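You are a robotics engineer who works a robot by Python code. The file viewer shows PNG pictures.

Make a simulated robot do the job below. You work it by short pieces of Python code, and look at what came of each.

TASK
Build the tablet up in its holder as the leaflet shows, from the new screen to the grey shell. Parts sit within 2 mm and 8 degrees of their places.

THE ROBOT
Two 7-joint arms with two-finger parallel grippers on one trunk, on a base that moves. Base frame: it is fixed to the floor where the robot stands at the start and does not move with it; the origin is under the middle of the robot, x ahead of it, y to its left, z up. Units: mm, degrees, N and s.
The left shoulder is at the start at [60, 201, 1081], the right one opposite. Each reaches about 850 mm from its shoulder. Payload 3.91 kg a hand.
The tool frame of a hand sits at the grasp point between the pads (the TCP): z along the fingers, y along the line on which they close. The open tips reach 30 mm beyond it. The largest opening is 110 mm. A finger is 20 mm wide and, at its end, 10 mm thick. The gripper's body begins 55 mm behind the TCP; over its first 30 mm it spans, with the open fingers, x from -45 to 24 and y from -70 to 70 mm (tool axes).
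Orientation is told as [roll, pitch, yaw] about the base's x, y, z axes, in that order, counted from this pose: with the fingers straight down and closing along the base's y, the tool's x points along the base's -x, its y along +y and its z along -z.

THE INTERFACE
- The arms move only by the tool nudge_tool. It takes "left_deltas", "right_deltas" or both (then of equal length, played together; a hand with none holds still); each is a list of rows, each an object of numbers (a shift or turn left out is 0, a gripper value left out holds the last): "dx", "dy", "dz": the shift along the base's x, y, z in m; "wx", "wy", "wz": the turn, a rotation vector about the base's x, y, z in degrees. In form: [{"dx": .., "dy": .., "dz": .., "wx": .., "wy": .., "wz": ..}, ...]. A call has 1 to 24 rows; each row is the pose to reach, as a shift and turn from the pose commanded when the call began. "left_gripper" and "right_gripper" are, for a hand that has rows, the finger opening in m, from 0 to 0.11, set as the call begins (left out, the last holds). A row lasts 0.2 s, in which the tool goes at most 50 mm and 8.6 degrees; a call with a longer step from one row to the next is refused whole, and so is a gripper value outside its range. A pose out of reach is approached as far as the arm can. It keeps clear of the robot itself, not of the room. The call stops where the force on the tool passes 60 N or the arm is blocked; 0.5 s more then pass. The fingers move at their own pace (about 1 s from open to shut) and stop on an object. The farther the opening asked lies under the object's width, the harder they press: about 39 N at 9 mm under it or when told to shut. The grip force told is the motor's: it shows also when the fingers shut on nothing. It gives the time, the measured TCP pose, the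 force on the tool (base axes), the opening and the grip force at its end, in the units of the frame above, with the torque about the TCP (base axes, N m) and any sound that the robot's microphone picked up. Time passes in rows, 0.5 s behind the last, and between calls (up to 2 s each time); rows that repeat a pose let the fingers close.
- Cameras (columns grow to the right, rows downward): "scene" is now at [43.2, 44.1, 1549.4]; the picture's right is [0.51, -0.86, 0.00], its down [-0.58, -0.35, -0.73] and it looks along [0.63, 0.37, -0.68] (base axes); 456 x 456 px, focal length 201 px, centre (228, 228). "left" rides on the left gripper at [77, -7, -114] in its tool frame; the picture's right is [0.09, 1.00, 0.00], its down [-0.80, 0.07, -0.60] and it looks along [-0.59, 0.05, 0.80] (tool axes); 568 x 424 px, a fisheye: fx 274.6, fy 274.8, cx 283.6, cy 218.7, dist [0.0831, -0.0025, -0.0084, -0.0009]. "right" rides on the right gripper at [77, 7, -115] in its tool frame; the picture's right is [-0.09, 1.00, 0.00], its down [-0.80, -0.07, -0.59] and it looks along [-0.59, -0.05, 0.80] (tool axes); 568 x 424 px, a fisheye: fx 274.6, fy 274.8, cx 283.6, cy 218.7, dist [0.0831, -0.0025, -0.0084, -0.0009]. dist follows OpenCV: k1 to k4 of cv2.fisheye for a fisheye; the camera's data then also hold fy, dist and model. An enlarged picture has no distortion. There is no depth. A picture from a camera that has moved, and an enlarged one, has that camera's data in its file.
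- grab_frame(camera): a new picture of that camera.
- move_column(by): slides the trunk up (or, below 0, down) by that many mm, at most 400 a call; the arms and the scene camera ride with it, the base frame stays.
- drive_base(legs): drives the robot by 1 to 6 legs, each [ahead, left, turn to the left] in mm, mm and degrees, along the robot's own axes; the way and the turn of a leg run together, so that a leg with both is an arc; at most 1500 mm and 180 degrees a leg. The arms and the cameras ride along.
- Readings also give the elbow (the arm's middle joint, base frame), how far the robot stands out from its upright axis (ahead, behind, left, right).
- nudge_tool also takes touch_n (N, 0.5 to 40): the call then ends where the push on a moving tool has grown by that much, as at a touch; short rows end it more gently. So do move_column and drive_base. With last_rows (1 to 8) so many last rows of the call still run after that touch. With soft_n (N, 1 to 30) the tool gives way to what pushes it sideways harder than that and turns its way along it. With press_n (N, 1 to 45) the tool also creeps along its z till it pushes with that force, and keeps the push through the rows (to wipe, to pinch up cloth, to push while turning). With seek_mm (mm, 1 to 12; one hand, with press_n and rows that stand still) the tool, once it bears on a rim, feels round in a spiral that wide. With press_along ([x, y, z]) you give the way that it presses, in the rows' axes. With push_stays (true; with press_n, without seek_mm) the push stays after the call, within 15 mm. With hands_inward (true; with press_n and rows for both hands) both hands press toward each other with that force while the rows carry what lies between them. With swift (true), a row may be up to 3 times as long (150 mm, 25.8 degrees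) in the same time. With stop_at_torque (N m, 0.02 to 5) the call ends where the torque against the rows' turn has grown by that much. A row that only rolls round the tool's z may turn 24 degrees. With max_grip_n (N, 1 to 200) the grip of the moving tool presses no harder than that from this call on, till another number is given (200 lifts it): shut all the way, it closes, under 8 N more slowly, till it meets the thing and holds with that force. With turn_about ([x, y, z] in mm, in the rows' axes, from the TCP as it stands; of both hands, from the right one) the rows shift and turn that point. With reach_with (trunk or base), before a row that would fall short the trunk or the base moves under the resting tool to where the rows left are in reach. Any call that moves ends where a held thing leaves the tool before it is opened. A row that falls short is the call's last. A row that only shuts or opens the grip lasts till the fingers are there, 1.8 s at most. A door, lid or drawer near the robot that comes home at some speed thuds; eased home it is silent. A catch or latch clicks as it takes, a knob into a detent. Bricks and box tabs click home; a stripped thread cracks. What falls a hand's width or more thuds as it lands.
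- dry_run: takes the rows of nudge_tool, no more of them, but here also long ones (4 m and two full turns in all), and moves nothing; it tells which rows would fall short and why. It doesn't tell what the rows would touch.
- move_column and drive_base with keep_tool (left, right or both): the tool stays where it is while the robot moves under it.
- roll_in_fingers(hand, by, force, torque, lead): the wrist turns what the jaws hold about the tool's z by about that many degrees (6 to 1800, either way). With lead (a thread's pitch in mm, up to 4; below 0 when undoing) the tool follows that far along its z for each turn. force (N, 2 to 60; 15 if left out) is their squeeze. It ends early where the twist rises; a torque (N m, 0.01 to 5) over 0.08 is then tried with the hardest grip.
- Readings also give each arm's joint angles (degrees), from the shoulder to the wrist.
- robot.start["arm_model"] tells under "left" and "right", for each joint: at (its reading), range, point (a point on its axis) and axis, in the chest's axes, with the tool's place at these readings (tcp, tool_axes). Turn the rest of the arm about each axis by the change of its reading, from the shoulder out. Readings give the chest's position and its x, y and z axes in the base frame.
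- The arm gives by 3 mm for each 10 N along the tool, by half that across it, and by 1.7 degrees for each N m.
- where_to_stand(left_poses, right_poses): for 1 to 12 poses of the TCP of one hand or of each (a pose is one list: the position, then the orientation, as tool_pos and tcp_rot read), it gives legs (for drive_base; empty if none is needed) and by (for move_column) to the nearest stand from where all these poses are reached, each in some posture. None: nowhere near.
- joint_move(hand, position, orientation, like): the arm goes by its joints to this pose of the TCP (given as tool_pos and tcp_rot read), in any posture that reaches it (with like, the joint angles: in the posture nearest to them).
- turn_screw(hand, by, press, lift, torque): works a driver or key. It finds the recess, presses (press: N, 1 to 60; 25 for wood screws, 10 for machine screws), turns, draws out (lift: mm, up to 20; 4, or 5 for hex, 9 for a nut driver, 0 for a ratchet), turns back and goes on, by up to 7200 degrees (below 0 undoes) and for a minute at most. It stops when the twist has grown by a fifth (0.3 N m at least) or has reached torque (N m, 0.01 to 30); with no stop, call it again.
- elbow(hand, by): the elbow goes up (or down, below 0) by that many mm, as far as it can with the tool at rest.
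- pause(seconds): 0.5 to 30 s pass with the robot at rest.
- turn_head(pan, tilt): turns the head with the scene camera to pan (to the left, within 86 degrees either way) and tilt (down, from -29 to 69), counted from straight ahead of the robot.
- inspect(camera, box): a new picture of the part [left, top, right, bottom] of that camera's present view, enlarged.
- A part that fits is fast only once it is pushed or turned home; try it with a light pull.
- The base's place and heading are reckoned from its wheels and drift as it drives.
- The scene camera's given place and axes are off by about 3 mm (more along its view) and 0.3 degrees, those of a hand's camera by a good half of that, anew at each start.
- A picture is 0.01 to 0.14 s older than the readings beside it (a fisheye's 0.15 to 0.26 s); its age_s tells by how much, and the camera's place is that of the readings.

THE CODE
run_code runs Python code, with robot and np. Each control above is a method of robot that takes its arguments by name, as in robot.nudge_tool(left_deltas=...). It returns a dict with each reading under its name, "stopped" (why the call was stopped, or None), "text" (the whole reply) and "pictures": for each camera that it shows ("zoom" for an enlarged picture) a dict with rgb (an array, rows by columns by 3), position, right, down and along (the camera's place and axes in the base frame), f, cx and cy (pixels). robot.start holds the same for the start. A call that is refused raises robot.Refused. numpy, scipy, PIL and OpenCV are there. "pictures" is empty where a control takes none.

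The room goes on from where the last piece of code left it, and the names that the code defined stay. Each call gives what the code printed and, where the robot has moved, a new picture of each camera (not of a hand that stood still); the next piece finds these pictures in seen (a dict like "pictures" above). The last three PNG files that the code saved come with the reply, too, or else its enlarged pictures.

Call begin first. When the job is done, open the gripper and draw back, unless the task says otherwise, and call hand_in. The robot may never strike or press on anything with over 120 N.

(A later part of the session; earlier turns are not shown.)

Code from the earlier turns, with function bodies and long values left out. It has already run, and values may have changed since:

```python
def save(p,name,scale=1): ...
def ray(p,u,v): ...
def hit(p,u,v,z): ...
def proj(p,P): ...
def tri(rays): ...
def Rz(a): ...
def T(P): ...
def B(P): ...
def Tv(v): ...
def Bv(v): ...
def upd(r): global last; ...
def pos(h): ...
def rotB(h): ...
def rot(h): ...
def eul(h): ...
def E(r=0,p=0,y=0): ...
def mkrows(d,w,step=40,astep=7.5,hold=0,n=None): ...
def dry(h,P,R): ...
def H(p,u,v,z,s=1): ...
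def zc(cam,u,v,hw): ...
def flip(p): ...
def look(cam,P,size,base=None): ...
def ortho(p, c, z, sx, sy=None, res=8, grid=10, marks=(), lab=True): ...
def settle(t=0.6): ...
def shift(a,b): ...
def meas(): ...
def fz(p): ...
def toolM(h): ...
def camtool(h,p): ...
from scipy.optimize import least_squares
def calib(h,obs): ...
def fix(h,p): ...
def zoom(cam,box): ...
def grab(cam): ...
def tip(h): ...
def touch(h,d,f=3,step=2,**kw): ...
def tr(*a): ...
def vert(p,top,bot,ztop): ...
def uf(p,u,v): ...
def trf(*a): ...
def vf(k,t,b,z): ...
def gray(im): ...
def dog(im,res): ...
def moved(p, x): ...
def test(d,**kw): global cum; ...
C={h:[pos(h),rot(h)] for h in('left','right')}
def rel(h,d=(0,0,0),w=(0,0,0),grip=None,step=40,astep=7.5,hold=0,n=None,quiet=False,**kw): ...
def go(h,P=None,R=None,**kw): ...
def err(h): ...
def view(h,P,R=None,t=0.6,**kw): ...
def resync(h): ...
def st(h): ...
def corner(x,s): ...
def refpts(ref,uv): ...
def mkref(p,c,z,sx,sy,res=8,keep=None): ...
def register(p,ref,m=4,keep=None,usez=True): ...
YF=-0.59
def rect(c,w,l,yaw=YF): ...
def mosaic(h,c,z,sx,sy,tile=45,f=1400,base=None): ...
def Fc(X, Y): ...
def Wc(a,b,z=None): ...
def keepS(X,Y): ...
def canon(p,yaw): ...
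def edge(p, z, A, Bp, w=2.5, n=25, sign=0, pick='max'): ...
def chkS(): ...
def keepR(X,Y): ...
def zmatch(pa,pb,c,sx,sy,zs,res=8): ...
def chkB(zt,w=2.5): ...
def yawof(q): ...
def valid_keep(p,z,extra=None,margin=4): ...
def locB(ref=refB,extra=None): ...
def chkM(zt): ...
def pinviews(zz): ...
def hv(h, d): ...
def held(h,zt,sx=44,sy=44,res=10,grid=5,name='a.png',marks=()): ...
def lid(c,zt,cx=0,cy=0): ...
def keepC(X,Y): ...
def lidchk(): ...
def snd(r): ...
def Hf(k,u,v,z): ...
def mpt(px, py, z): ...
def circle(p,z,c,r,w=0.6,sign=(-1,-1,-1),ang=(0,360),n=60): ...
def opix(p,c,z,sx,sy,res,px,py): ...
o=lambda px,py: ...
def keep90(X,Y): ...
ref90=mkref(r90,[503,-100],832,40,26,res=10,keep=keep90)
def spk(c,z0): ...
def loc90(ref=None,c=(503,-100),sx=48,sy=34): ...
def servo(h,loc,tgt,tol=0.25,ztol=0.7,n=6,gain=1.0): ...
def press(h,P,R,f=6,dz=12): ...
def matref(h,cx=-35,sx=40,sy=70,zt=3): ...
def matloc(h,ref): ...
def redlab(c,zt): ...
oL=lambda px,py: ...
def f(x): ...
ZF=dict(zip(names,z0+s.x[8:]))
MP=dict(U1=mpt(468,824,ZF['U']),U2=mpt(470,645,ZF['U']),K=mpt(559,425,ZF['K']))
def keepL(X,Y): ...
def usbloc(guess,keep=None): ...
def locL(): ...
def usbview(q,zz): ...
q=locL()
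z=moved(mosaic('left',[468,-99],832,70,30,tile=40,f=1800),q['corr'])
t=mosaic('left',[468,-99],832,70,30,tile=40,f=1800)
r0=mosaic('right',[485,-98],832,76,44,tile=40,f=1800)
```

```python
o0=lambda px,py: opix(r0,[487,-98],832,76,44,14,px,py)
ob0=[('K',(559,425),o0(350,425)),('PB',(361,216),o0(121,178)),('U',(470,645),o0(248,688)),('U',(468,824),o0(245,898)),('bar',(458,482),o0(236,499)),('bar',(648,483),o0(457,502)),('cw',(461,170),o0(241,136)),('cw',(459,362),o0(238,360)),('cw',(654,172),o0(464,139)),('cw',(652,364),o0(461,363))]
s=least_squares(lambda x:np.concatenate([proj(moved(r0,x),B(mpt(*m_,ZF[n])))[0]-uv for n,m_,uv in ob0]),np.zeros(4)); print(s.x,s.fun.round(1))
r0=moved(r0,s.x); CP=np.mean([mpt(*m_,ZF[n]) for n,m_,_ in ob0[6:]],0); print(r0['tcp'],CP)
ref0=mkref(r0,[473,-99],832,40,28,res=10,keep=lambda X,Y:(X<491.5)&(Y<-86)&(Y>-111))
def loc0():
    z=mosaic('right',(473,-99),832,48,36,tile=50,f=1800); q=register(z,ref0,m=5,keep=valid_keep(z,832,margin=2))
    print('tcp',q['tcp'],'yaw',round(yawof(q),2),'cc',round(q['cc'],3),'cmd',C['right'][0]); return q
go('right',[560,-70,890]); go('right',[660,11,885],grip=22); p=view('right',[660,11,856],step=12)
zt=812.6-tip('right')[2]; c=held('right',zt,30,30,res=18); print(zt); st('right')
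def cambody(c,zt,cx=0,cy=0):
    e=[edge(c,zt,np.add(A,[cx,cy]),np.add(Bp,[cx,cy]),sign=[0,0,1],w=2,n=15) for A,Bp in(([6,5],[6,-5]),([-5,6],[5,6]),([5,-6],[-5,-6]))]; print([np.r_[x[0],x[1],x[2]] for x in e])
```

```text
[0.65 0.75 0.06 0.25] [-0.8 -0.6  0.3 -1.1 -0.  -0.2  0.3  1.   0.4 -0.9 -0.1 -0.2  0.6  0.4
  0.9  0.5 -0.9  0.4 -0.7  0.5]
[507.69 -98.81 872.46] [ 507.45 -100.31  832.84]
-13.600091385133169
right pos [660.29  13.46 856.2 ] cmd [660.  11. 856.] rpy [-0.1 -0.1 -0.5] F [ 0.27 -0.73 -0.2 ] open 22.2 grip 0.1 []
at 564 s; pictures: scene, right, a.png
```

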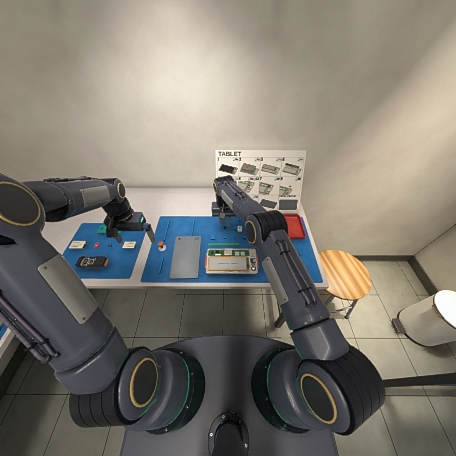

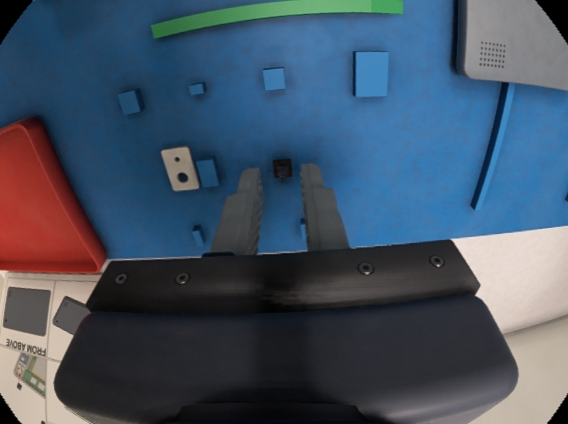

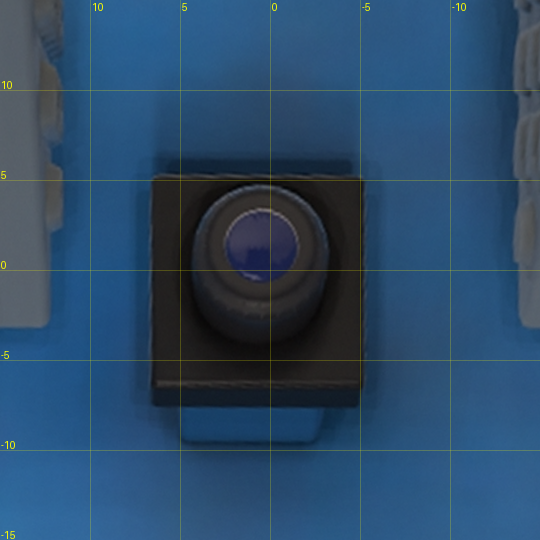

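```python
rel('right',[-0.5,0.7,-19],step=8); r=touch('right',[0,0,-8],f=2.5,step=0.8); settle(); st('right')
mr=matref('right',cx=-55,sx=36,sy=110,zt=7)
c=held('right',10.8,30,30,res=18); cambody(c,10.8)
rel('right',[0,0,11.6],step=3); settle(); d=matloc('right',mr)
c=held('right',10.8-d[2],30,30,res=18); cambody(c,10.8-d[2])
```

```text
STOPPED stopped in row 9 (right hand): the force on the tool changed by as much as was asked; the commanded pose now lies on the row's line, as far along as the tool got
right pos [659.55  14.58 832.7 ] cmd [659.5  11.7 832.7] rpy [-0.2 -0.3 -0.4] F [ 0.58  0.01 -0.4 ] open 22.2 grip 0.1 []
[array([ 5.35,  5.  ,  5.31, -5.  ,  0.02]), array([-5.  ,  5.45,  5.  ,  5.45,  0.  ]), array([ 5. , -6.3, -5. , -6.3,  0. ])]
moved [ 0.5  -0.37 11.5   0.01] 0.981
[array([ 4.85,  5.  ,  4.8 , -5.  ,  0.01]), array([-5.  ,  5.85,  5.  ,  5.85,  0.  ]), array([ 5.  , -5.9 , -5.  , -5.89,  0.  ])]
at 570 s; pictures: scene, right, a.png
```

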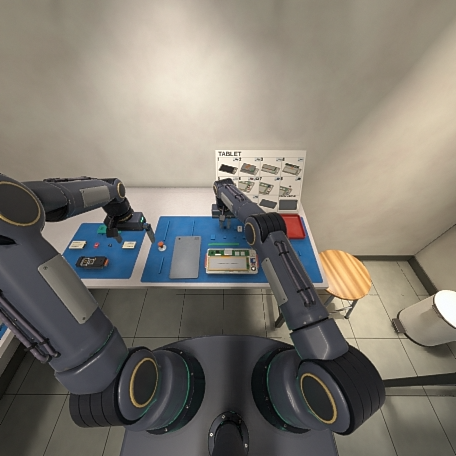

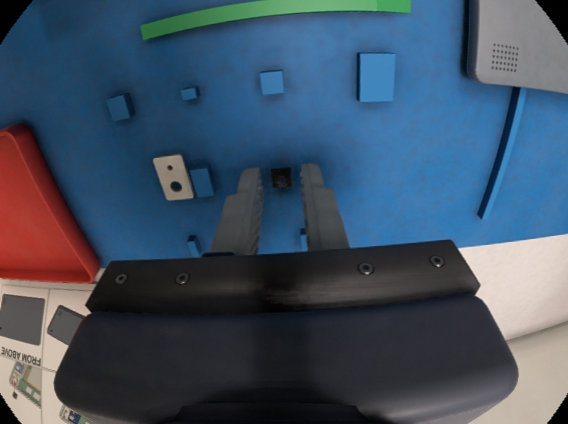

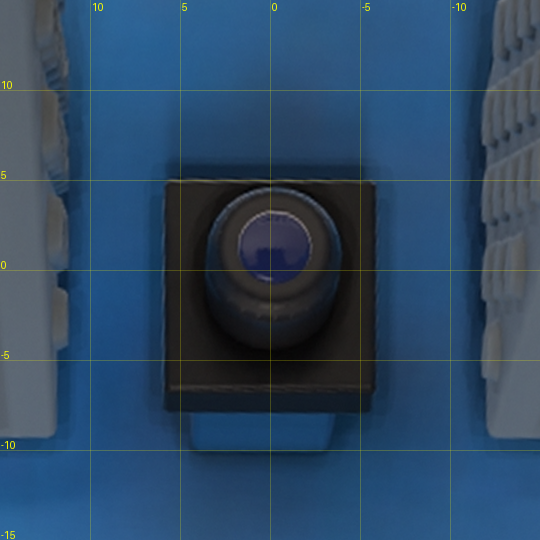

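```python
rel('right',grip=4.5,hold=8,max_grip_n=7); settle(); st('right'); d=matloc('right',mr); zcam=10.8-d[2]
rel('right',[0,0,10],step=2.5); settle(); st('right'); c=held('right',zcam,30,30,res=18); print(zcam)
```

```text
right pos [662.    13.62 845.2 ] cmd [659.5  11.7 844.3] rpy [ 0.   0.3 -0.5] F [-0.16  0.32  0.5 ] open 6.3 grip 9.5 []
moved [ 0.6  -0.04 12.47 -0.04] 0.977
right pos [660.35  13.77 852.7 ] cmd [659.5  11.7 854.3] rpy [ 0.   0.3 -0.5] F [-0.94 -0.03 -0.1 ] open 6.3 grip 9.5 []
-1.6702520387746986
at 575 s; pictures: scene, right, a.png
```

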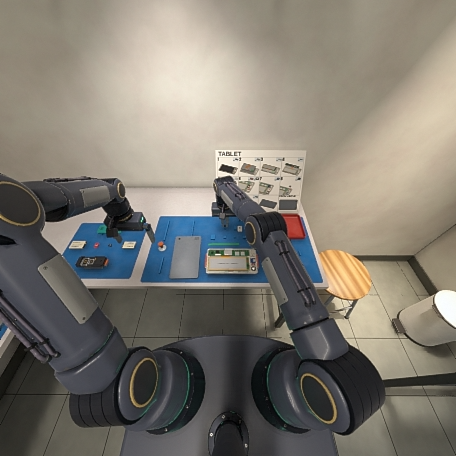

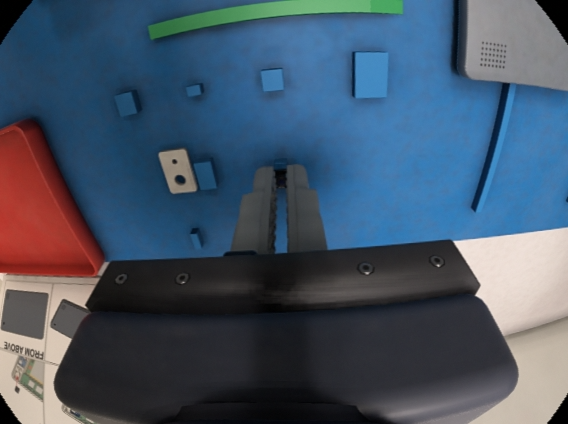

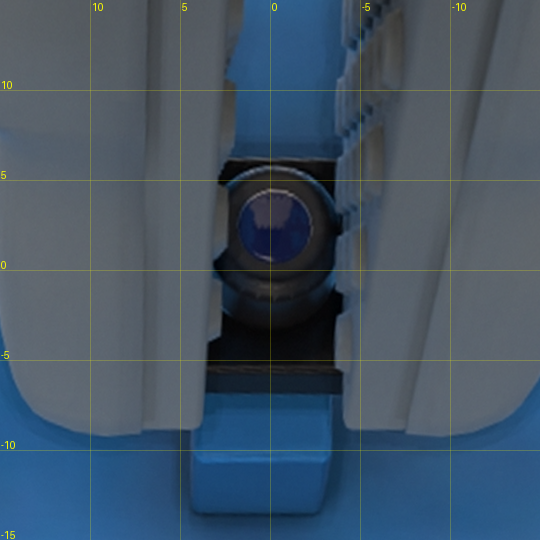

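```python
r=touch('right',[0,0,-6],f=2.5,step=2); r=touch('right',[0,0,-7],f=2,step=0.5); settle(); st('right'); d=matloc('right',mr); zcam=10.8-d[2]
c=held('right',zcam,30,30,res=18); print(zcam)
def camx(c,zt):
    print(edge(c,zt,[5.6,1.8],[5.6,-2.5],sign=[0,0,1],w=1.5,n=9),edge(c,zt-2.8,[-6,-2.8],[-6,2.5],sign=[0,0,1],w=1.5,n=9),circle(c,zt+3.8,[-.3,-.1],2.0,w=1.2,sign=(0,0,-1)))
camx(c,zcam)
```

```text
STOPPED stopped in row 14 (right hand): the force on the tool changed by as much as was asked; the commanded pose now lies on the row's line, as far along as the tool got
right pos [661.49  13.34 842.8 ] cmd [659.5  11.7 842.8] rpy [ 0.   0.3 -0.5] F [-0.21 -0.57 -0.7 ] open 6.3 grip 9.0 []
moved [-0.74 -0.41 11.31 -0.03] 0.981
-0.5071027739732319
(array([5.48, 1.8 ]), array([ 5.46, -2.5 ]), 0.03) (array([-6. , -2.8]), array([-6. ,  2.5]), 0.0) [-0.14 -0.05  1.96  0.04]
at 581 s; pictures: scene, right, a.png
```

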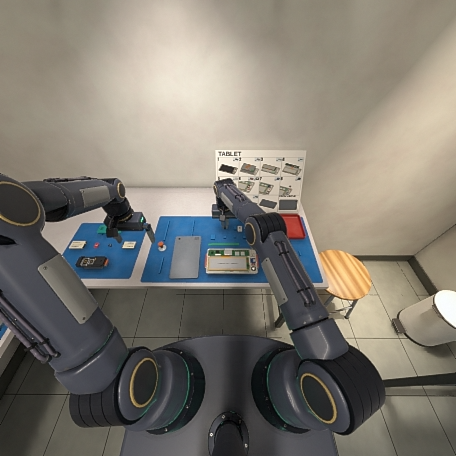

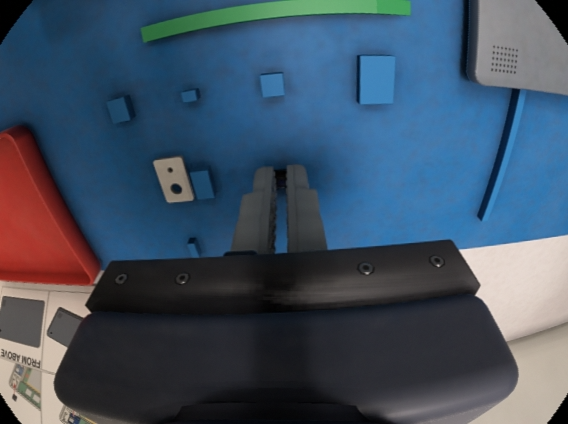

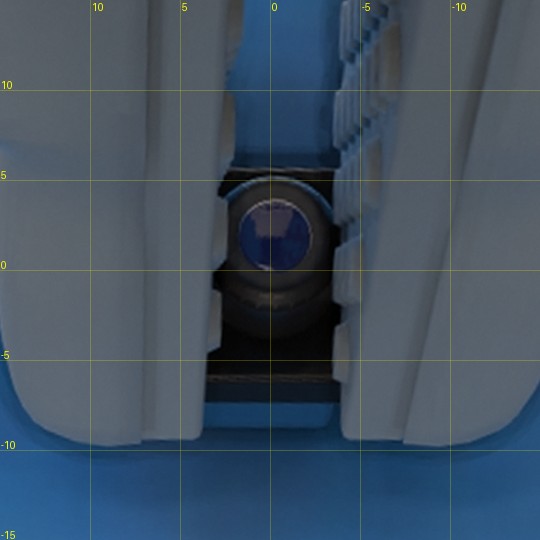

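```python
rel('right',[0,0,36],step=9)
go('right',[507.4,-103.4,882],step=25); p=view('right',[507.4,-103.4,868],step=8)
q=servo('right',loc0,[507.6,-100.26,867.0],tol=0.25,n=8)
def camview(q):
    z=look('right',[505,-100,833],30); camx(canon(z,0),zcam); z=moved(z,q['corr']); save(ortho(z,[505,-99],832.8,30,34,res=16,grid=5),'a.png')
camview(q)
```

```text
tcp [508.15 -99.8  868.44] yaw -0.26 cc 0.987 cmd [ 507.4 -103.4  868. ]
tcp [ 508.08 -100.43  866.59] yaw -0.27 cc 0.986 cmd [ 506.85 -103.86  866.56]
tcp [508.05 -99.85 867.12] yaw -0.27 cc 0.986 cmd [ 506.37 -103.69  866.97]
tcp [ 507.   -100.35  867.37] yaw -0.27 cc 0.986 cmd [ 505.91 -104.1   866.85]
tcp [ 507.87 -100.28  867.18] yaw -0.26 cc 0.986 cmd [ 506.51 -104.01  866.48]
tcp [ 507.92 -100.35  867.09] yaw -0.26 cc 0.987 cmd [ 506.23 -103.99  866.3 ]
tcp [ 506.75 -100.87  866.44] yaw -0.26 cc 0.985 cmd [ 505.91 -103.91  866.21]
tcp [507.61 -99.73 867.27] yaw -0.26 cc 0.986 cmd [ 506.76 -103.3   866.77]
tcp [507.56 -99.79 867.23] yaw -0.26 cc 0.986 cmd [ 506.75 -103.82  866.5 ]
(array([5.5, 1.8]), array([ 5.5, -2.5]), 0.0) (array([-6. , -2.8]), array([-6. ,  2.5]), 0.0) [-0.16 -0.03  1.97  0.03]
at 594 s; pictures: scene, right, a.png
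```

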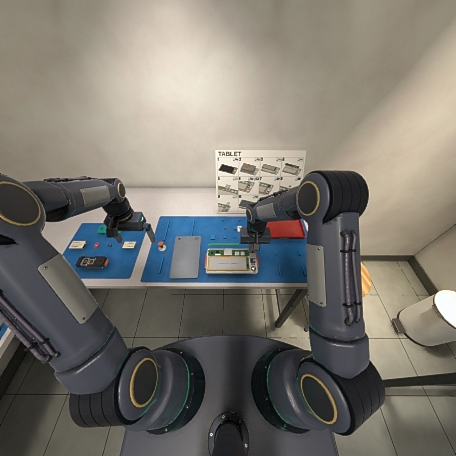

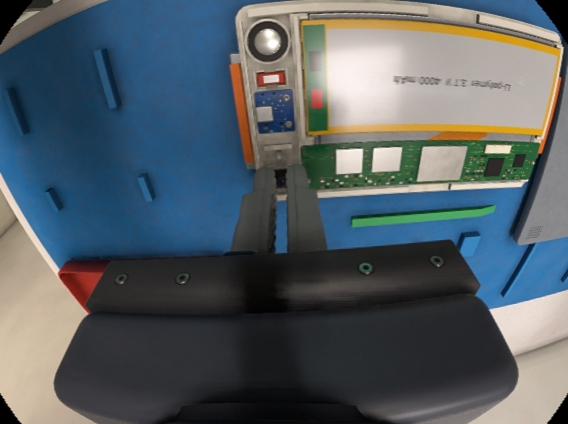

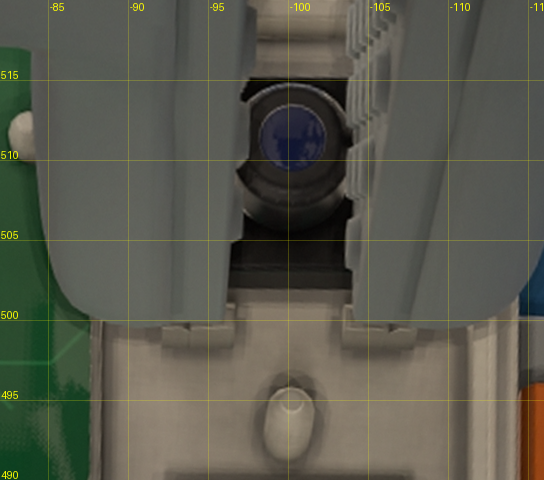

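```python
r=touch('right',[0.1,-0.1,-6.5],f=3,step=0.5); settle(); st('right'); q=loc0(); camview(q)
```

```text
STOPPED stopped in row 14 (right hand): the force on the tool changed by as much as was asked; the commanded pose now lies on the row's line, as far along as the tool got
right pos [ 508.29 -102.82  861.2 ] cmd [ 506.83 -103.91  861.19] rpy [ 0.1  0.3 -0.5] F [-0.37 -0.25  0.  ] open 6.3 grip 8.6 []
tcp [ 508.21 -100.7   862.67] yaw -0.25 cc 0.985 cmd [ 506.83 -103.91  861.19]
(array([5.49, 1.8 ]), array([ 5.5, -2.5]), 0.01) (array([-6. , -2.8]), array([-6. ,  2.5]), 0.0) [-0.15  0.02  1.97  0.04]
at 598 s; pictures: scene, right, a.png
```

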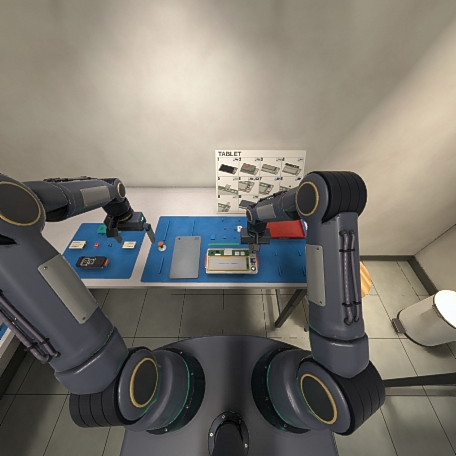

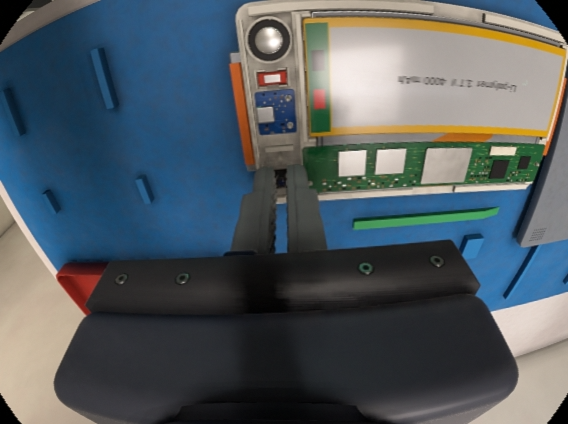

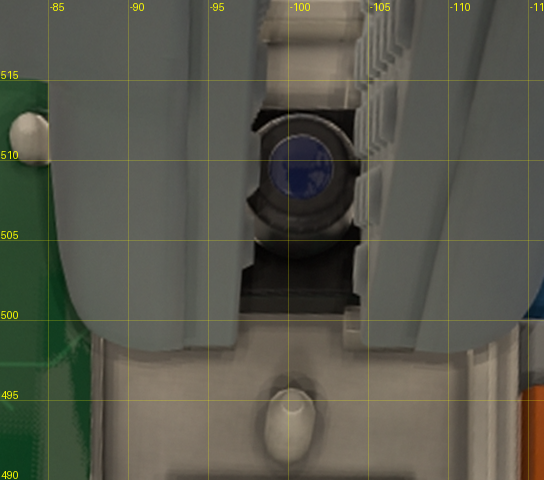

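```python
rel('right',grip=9.6,hold=3); settle(0.5); st('right'); rel('right',[0,0,9],step=1.5); p=view('right',[507.4,-103,874],grip=60,step=5)
q=loc0(); z=moved(look('right',[503,-100,833],34),q['corr'])
p=view('right',[578,-108,880]); t=look('right',[503,-100,833],34,p)
save(np.hstack([ortho(x,[503,-100],832.3,32,28,res=16,grid=5) for x in (z,t)]),'a.png'); print(T(t['position']))
```

```text
right pos [ 507.4  -104.15  862.8 ] cmd [ 506.83 -103.91  861.19] rpy [ 0.1 -0.1 -0.4] F [-1.02  0.24  2.6 ] open 10.8 grip 0.1 []
tcp [507.61 -99.53 875.41] yaw -0.23 cc 0.983 cmd [ 507.4 -103.   874. ]
[500.91 -97.96 993.32]
at 605 s; pictures: scene, right, a.png
```

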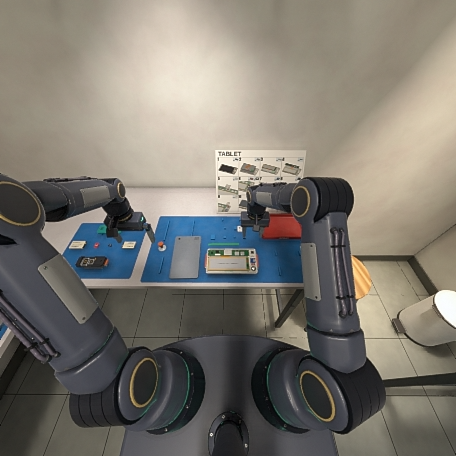

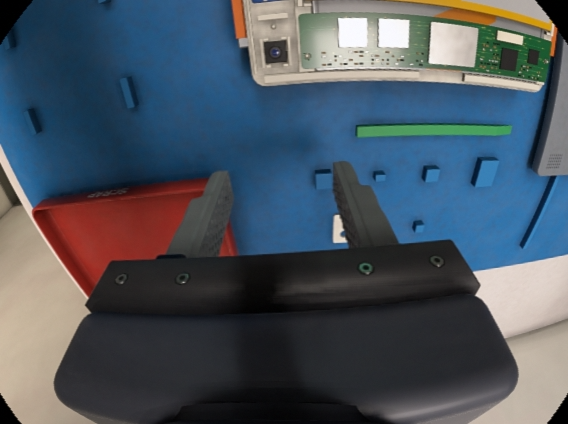

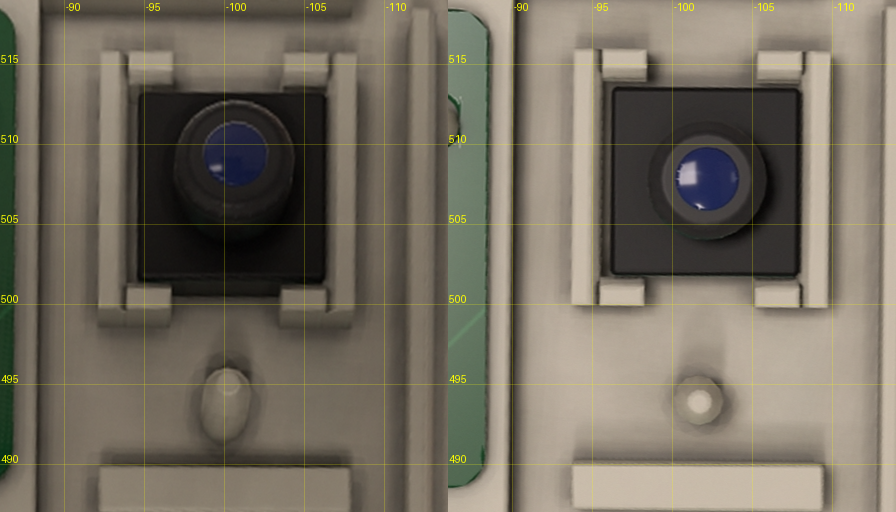

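```python
go('right',[520,-105,890],E(0,0,45),grip=70); go('right',[501,-103,885],E(0,0,90+YF)); p=view('right',[501,-103,872],step=8)
rK=mosaic('right',[470,-98],832,110,36,tile=40,f=1800)
q=register(rK,ref90,m=5,keep=valid_keep(rK,832,margin=2,extra=lambda X,Y:(X<499)|(Y>-93)|(Y<-107.5))); print(q['corr'],q['cc'],q['tcp']); rK=q
save(ortho(rK,[470,-98],832.5,110,36,res=10,grid=5,marks=[MP['K'][:2]]),'a.png')
oK=lambda px,py: opix(rK,[470,-98],832.5,110,36,10,px,py)
print('lens',circle(rK,835.9,[507.5,-100.6],2.0,w=1,sign=(1,1,-2)))
```

```text
[-1.23  3.13 -1.37  0.06] 0.8365066729549071 [500.61 -98.04 871.23]
lens [ 506.8  -100.34    1.9     0.01]
at 610 s; pictures: scene, right, a.png
```

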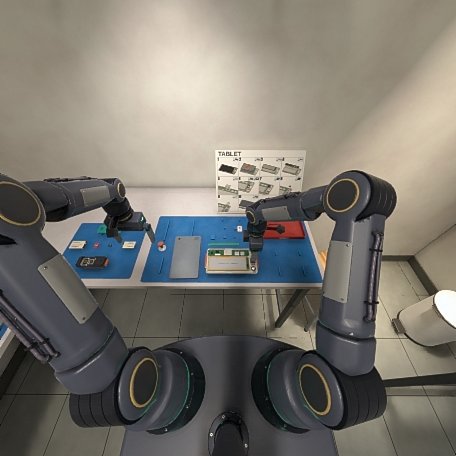

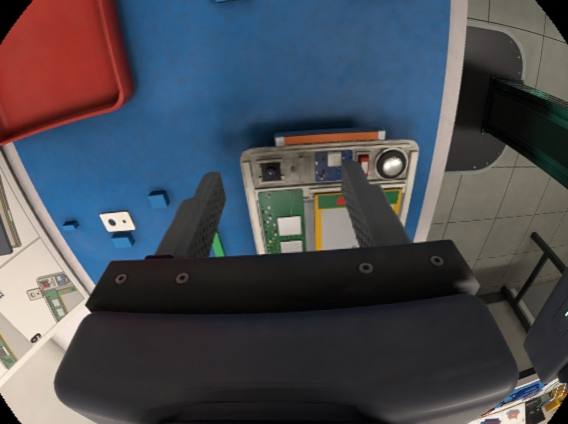

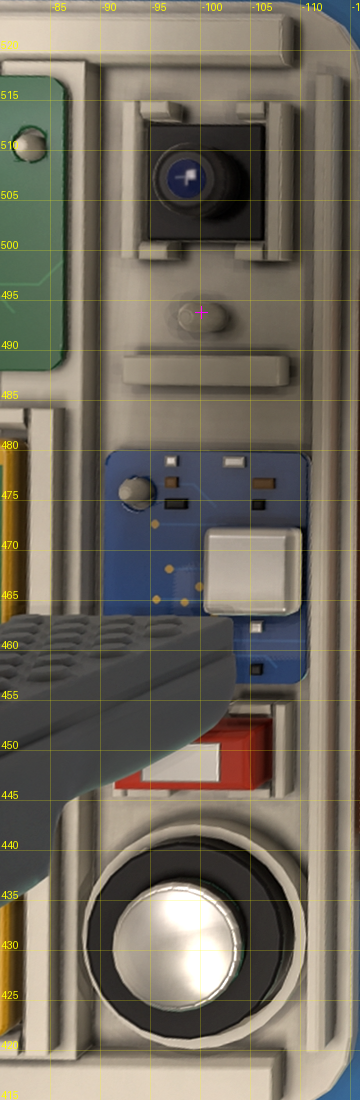

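```python
rc=circle(rK,832,[431.5,-99.6],11.25,w=.6,ang=[(-10,20),(70,120),(160,230)]); print(rc)
obK=[('K',(559,425),oK(186,316)),('PB',(361,216),oK(22,145)),('bar',(458,482),oK(123,355)),('bar',(458,516),oK(123,385)),('bar',(648,483),oK(278,356)),('bar',(648,518),oK(278,386)),('cw',(461,170),oK(123,101)),('cw',(459,362),oK(122,259)),('U',(470,645),oK(125,492))]+[('ring',(543.1,1188.3),proj(rK,B([*rc[:2],832]))[0])]*3
s=least_squares(lambda x:np.concatenate([proj(moved(rK,x),B(mpt(*m_,ZF[n])))[0]-uv for n,m_,uv in obK]),np.zeros(4),loss='soft_l1'); print(s.x,s.fun.round(1))
rK=moved(rK,s.x); LENS=circle(rK,835.9,[507.5,-100.6],2.0,w=1,sign=(1,1,-2)); print(rK['tcp'],LENS)
refK=mkref(rK,[437,-99],832.5,38,26,res=10,keep=lambda X,Y:(X<444)|((Y<-104)&(X<454)))
go('right',[510,-100,890]); go('right',[656,-60,885],grip=44,step=30); p=view('right',[656,-60,848],step=12)
zt=804.8-tip('right')[2]; c=held('right',zt,44,50,res=11); print(zt); st('right')
```

```text
[431.12 -99.2   11.23   0.02]
[ 0.43 -0.74  1.56  0.11] [-0.  -0.9  0.4  1.   1.4  0.6 -0.8  0.8  1.5 -0.7  0.2 -0.5 -0.5  0.
 -0.5  0.9 -0.1 -2.2 -0.2  0.1 -0.2  0.1 -0.2  0.1]
[501.04 -98.78 872.79] [ 507.38 -100.29    1.91    0.01]
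-14.300456924552236
right pos [658.   -57.51 849.1 ] cmd [656. -60. 848.] rpy [ 0.3 -0.1 89.8] F [ 0.3  -0.29 -0.3 ] open 43.5 grip 0.0 []
at 615 s; pictures: scene, right, a.png
```

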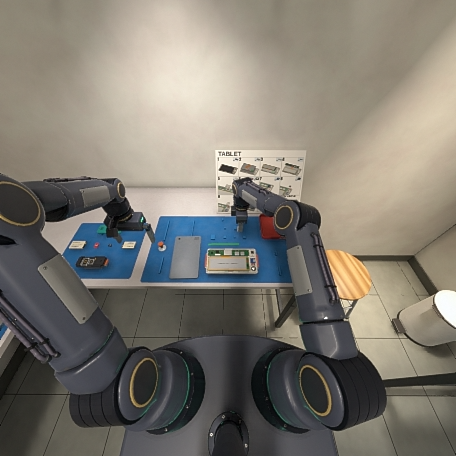

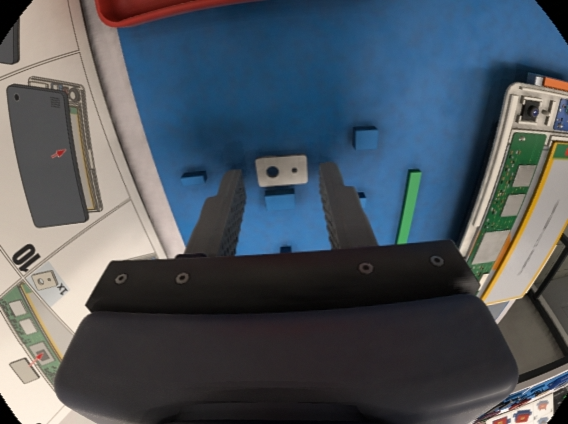

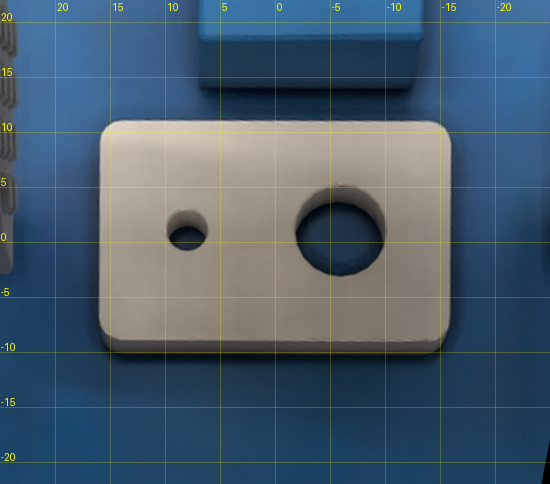

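```python
rel('right',hv('right',[0.7,0,-10]),step=5); r=touch('right',[0,0,-10],f=2.5,step=0.8); settle(); st('right')
mr=matref('right',cx=-50,sx=40,sy=130,zt=7)
def brk(c,zt):
    a=circle(c,zt,[0.2,8],1.85,w=1.2,sign=(1,0,0),ang=(95,265)); b=circle(c,zt,[0.2,-5.9],4.1,w=1.2,sign=(1,0,0),ang=(95,265)); print('holes',a,b,edge(c,zt,[10,12],[10,-12],sign=[-1,0,0],w=1.6)); return a,b
c=held('right',3,44,50,res=11); brk(c,3)
rel('right',[0,0,1.1]); rel('right',grip=22,hold=8,max_grip_n=7.5); settle(); st('right'); d=matloc('right',mr); zbk=3-d[2]
c=held('right',zbk,44,50,res=11); brk(c,zbk)
rel('right',[0,0,12],step=2.5); settle(); st('right'); c=held('right',zbk,44,50,res=11); hb=brk(c,zbk)
```

```text
STOPPED stopped in row 12 (right hand): the force on the tool changed by as much as was asked; the commanded pose now lies on the row's line, as far along as the tool got
right pos [657.53 -57.93 833.2 ] cmd [656.01 -59.3  833.1 ] rpy [ 0.3 -0.1 89.8] F [-0.53  0.08  0.2 ] open 43.5 grip 0.0 []
holes [-0.03  8.06  1.86  0.01] [-0.09 -5.83  4.1   0.01] (array([ 9.91, 12.  ]), array([  9.84, -12.  ]), 0.01)
right pos [656.44 -56.61 832.8 ] cmd [656.01 -59.3  834.2 ] rpy [ 0.1  0.2 89.6] F [ 0.39  0.47 -0.4 ] open 31.8 grip 7.8 []
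moved [-0.52  0.91 -0.07  1.37] 0.42
holes [0.09 7.84 1.78 0.02] [-0.01 -6.03  4.09  0.02] (array([10.19, 12.  ]), array([  9.87, -12.  ]), 0.01)
right pos [656.24 -57.76 844.4 ] cmd [656.01 -59.3  846.2 ] rpy [ 0.1  0.2 89.6] F [ 1.22  0.91 -0.4 ] open 31.8 grip 8.8 []
holes [0.07 7.84 1.77 0.02] [ 0.01 -6.04  4.1   0.02] (array([10.19, 12.  ]), array([  9.87, -12.  ]), 0.01)
at 625 s; pictures: scene, right, a.png
```

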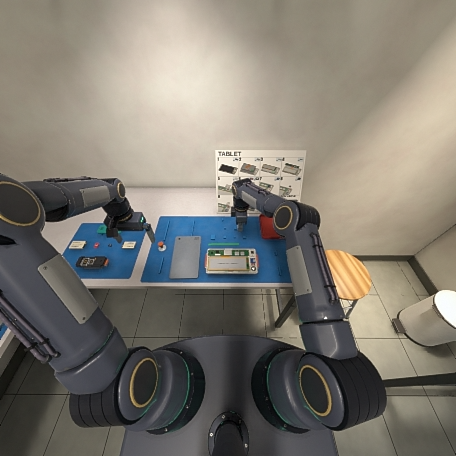

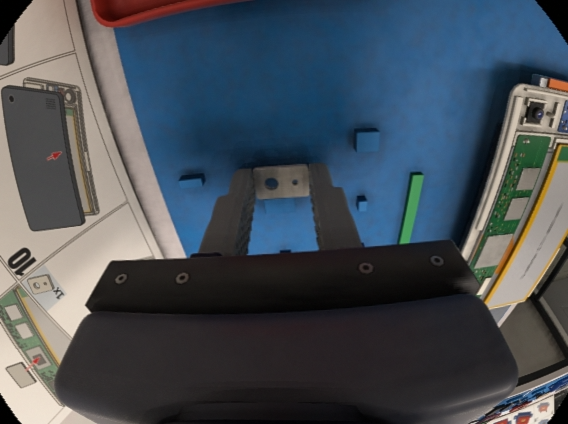

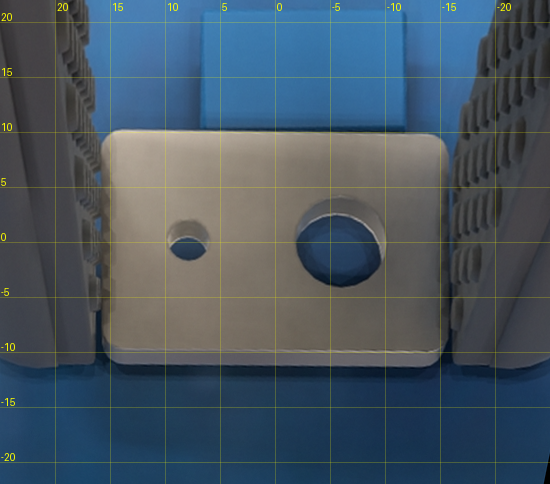

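```python
rel('right',[0,0,38],step=10)
def locK():
    z=mosaic('right',(437,-99),832,46,34,tile=50,f=1800); q=register(z,refK,m=5,keep=valid_keep(z,832,margin=2))
    print('tcp',q['tcp'],'yaw',round(yawof(q),2),'cc',round(q['cc'],3),'cmd',C['right'][0]); return q
go('right',[501.2,-104,882],step=25); p=view('right',[501.2,-104,868],step=8)
q=servo('right',locK,[501.5,-100.3,866.9],tol=0.3,n=6)
def brkview(q):
    z=look('right',[501,-100,836],36); brk(canon(z,0),3); z=moved(z,q['corr']); save(ortho(z,[501,-100],835.7,36,30,res=18,grid=5),'a.png')
brkview(q)
```

```text
tcp [501.17 -99.13 867.02] yaw 89.91 cc 0.99 cmd [ 501.2 -104.   868. ]
tcp [ 501.13 -100.69  867.52] yaw 89.93 cc 0.988 cmd [ 501.53 -105.17  867.88]
tcp [ 501.97 -100.18  866.68] yaw 89.92 cc 0.988 cmd [ 501.9  -104.78  867.26]
tcp [ 502.01 -100.2   866.74] yaw 89.93 cc 0.982 cmd [ 501.42 -104.89  867.48]
tcp [ 500.99 -100.81  867.24] yaw 89.96 cc 0.981 cmd [ 500.92 -104.99  867.63]
tcp [ 501.8  -100.29  866.26] yaw 89.93 cc 0.988 cmd [ 501.43 -104.48  867.3 ]
holes [0.13 7.86 1.79 0.04] [ 0.03 -6.02  4.09  0.02] (array([10.23, 12.  ]), array([  9.89, -12.  ]), 0.01)
at 635 s; pictures: scene, right, a.png
```

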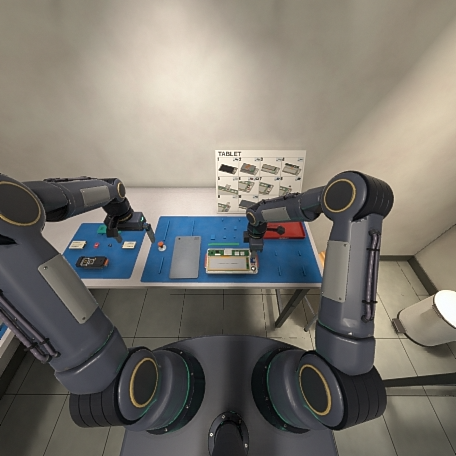

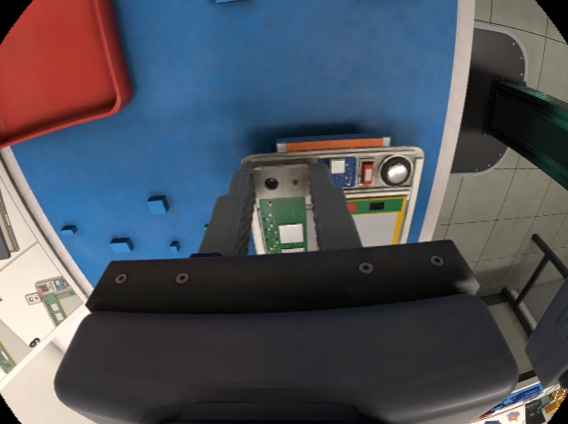

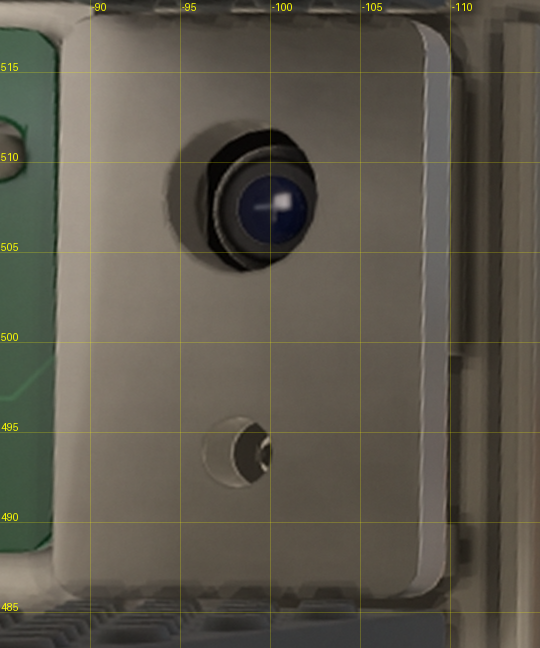

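```python
r=touch('right',[-0.2,0,-5.5],f=2.5,step=0.5); settle(); st('right'); q=locK(); brkview(q)
```

```text
STOPPED stopped in row 12 (right hand): the force on the tool changed by as much as was asked; the commanded pose now lies on the row's line, as far along as the tool got
right pos [ 501.23 -103.25  862.3 ] cmd [ 501.24 -104.48  862.2 ] rpy [ 0.1  0.1 89.6] F [ 0.15  1.07 -0.7 ] open 31.8 grip 7.7 []
tcp [ 501.29 -100.27  862.62] yaw 89.96 cc 0.984 cmd [ 501.24 -104.48  862.2 ]
holes [0.19 7.84 1.83 0.02] [-0.5  -5.98  3.59  0.07] (array([10.19, 12.  ]), array([  9.89, -12.  ]), 0.01)
at 639 s; pictures: scene, right, a.png
```

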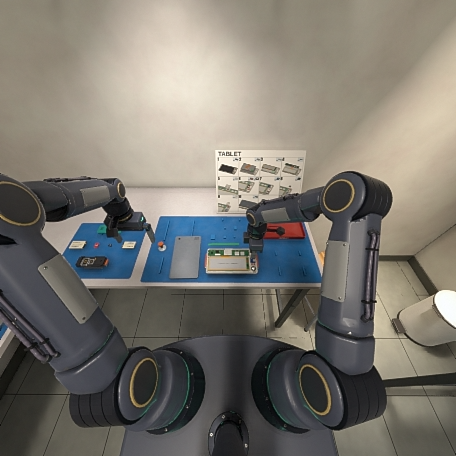

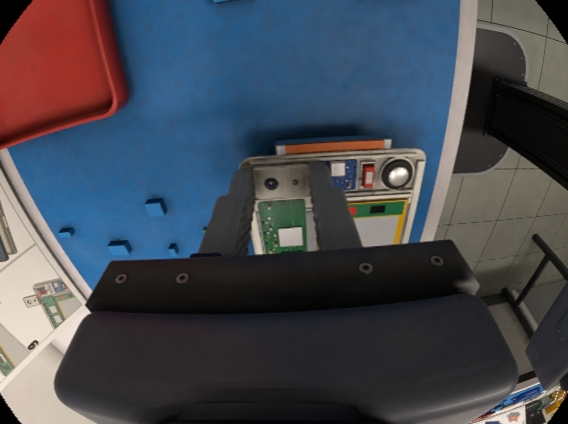

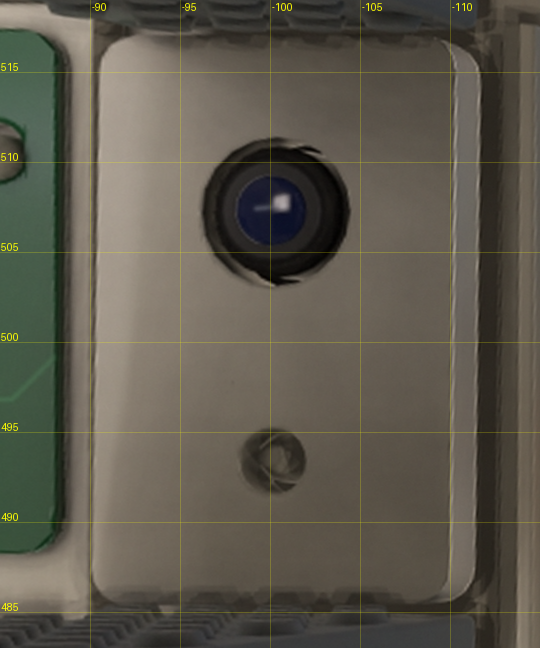

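```python
rel('right',grip=35.2,hold=3); settle(0.5); st('right'); rel('right',[0,0,9],step=1.5); p=view('right',[478,-100,885],grip=110,step=10)
o=mosaic('right',[470,-98],833,116,40,tile=40,f=1600)
p=view('right',[478,-25,890]); t=mosaic('right',[470,-98],833,116,40,tile=40,f=1600)
p=view('right',[470,-70,885],E(0,0,90)@E(0,-25,0)); l=look('right',[495,-103,833],60,p)
save(np.hstack([ortho(x,[470,-98],834,116,40,res=9,grid=0) for x in (o,t)]),'a.png'); save(fz(l),'b.png')
```

```text
right pos [ 501.21 -102.89  862.2 ] cmd [ 501.24 -104.48  862.2 ] rpy [ 0.3 -0.1 89.5] F [0.24 1.02 1.6 ] open 35.9 grip 0.1 []
at 648 s; pictures: scene, right, a.png, b.png
```

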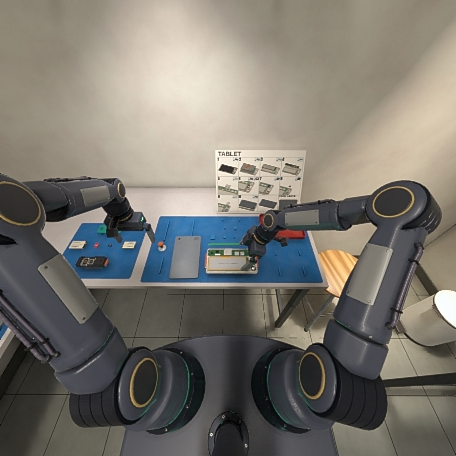

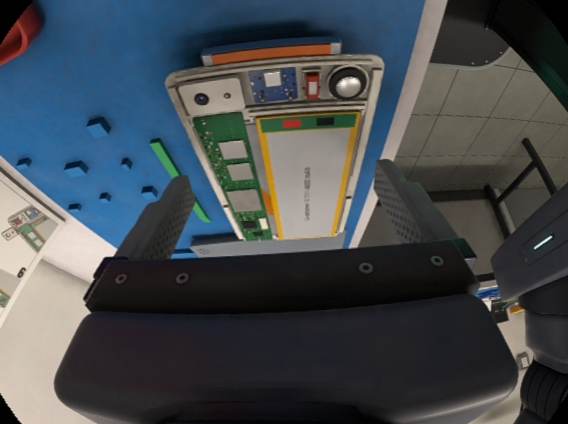

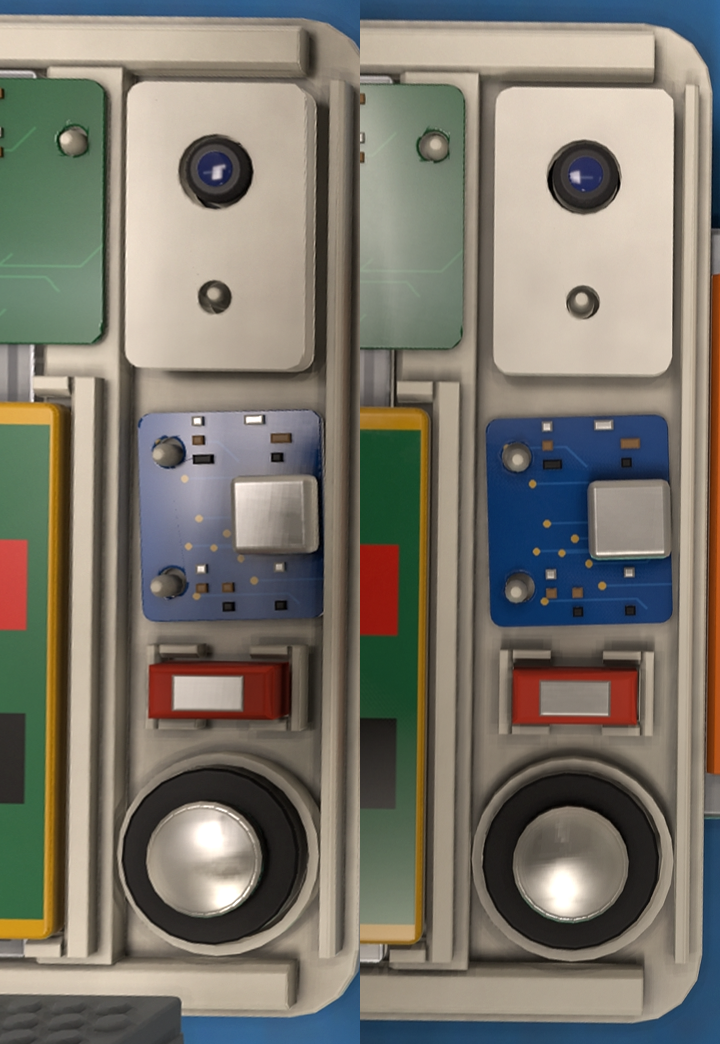

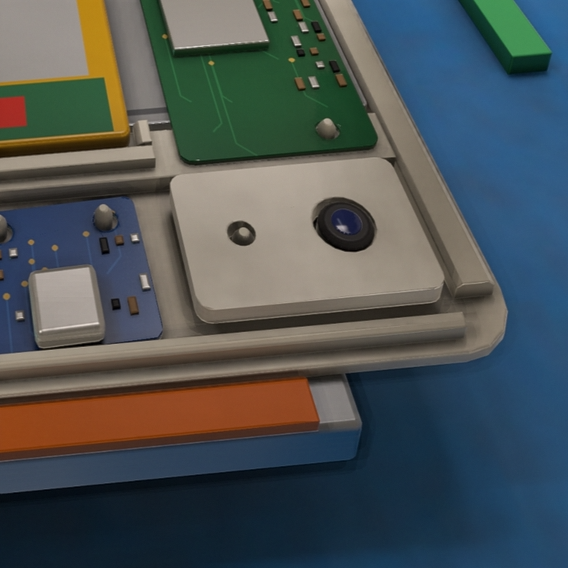

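```python
go('right',[470,-150,920],E(0,0,90)); go('right',[470,-300,960],E(0,0,45))
p=view('left',[560,180,930],E(0,10,0),grip=110); sA=mosaic('left',[507,180],810,230,150,tile=80,f=900)
p=view('left',[520,250,900],E(0,-30,0)); cO=look('left',[545,287,820],60,p); sO=look('left',[600,215,806],60,p)
save(ortho(sA,[507,190],810,230,170,res=4.5),'a.png'); save(np.hstack([fz(cO),fz(sO)]),'b.png'); print(T(sA['position']),T(cO['position']))
```

```text
[ 504.67  174.08 1058.44] [395.96 243.51 963.26]
at 655 s; pictures: scene, right, left, a.png, b.png
```

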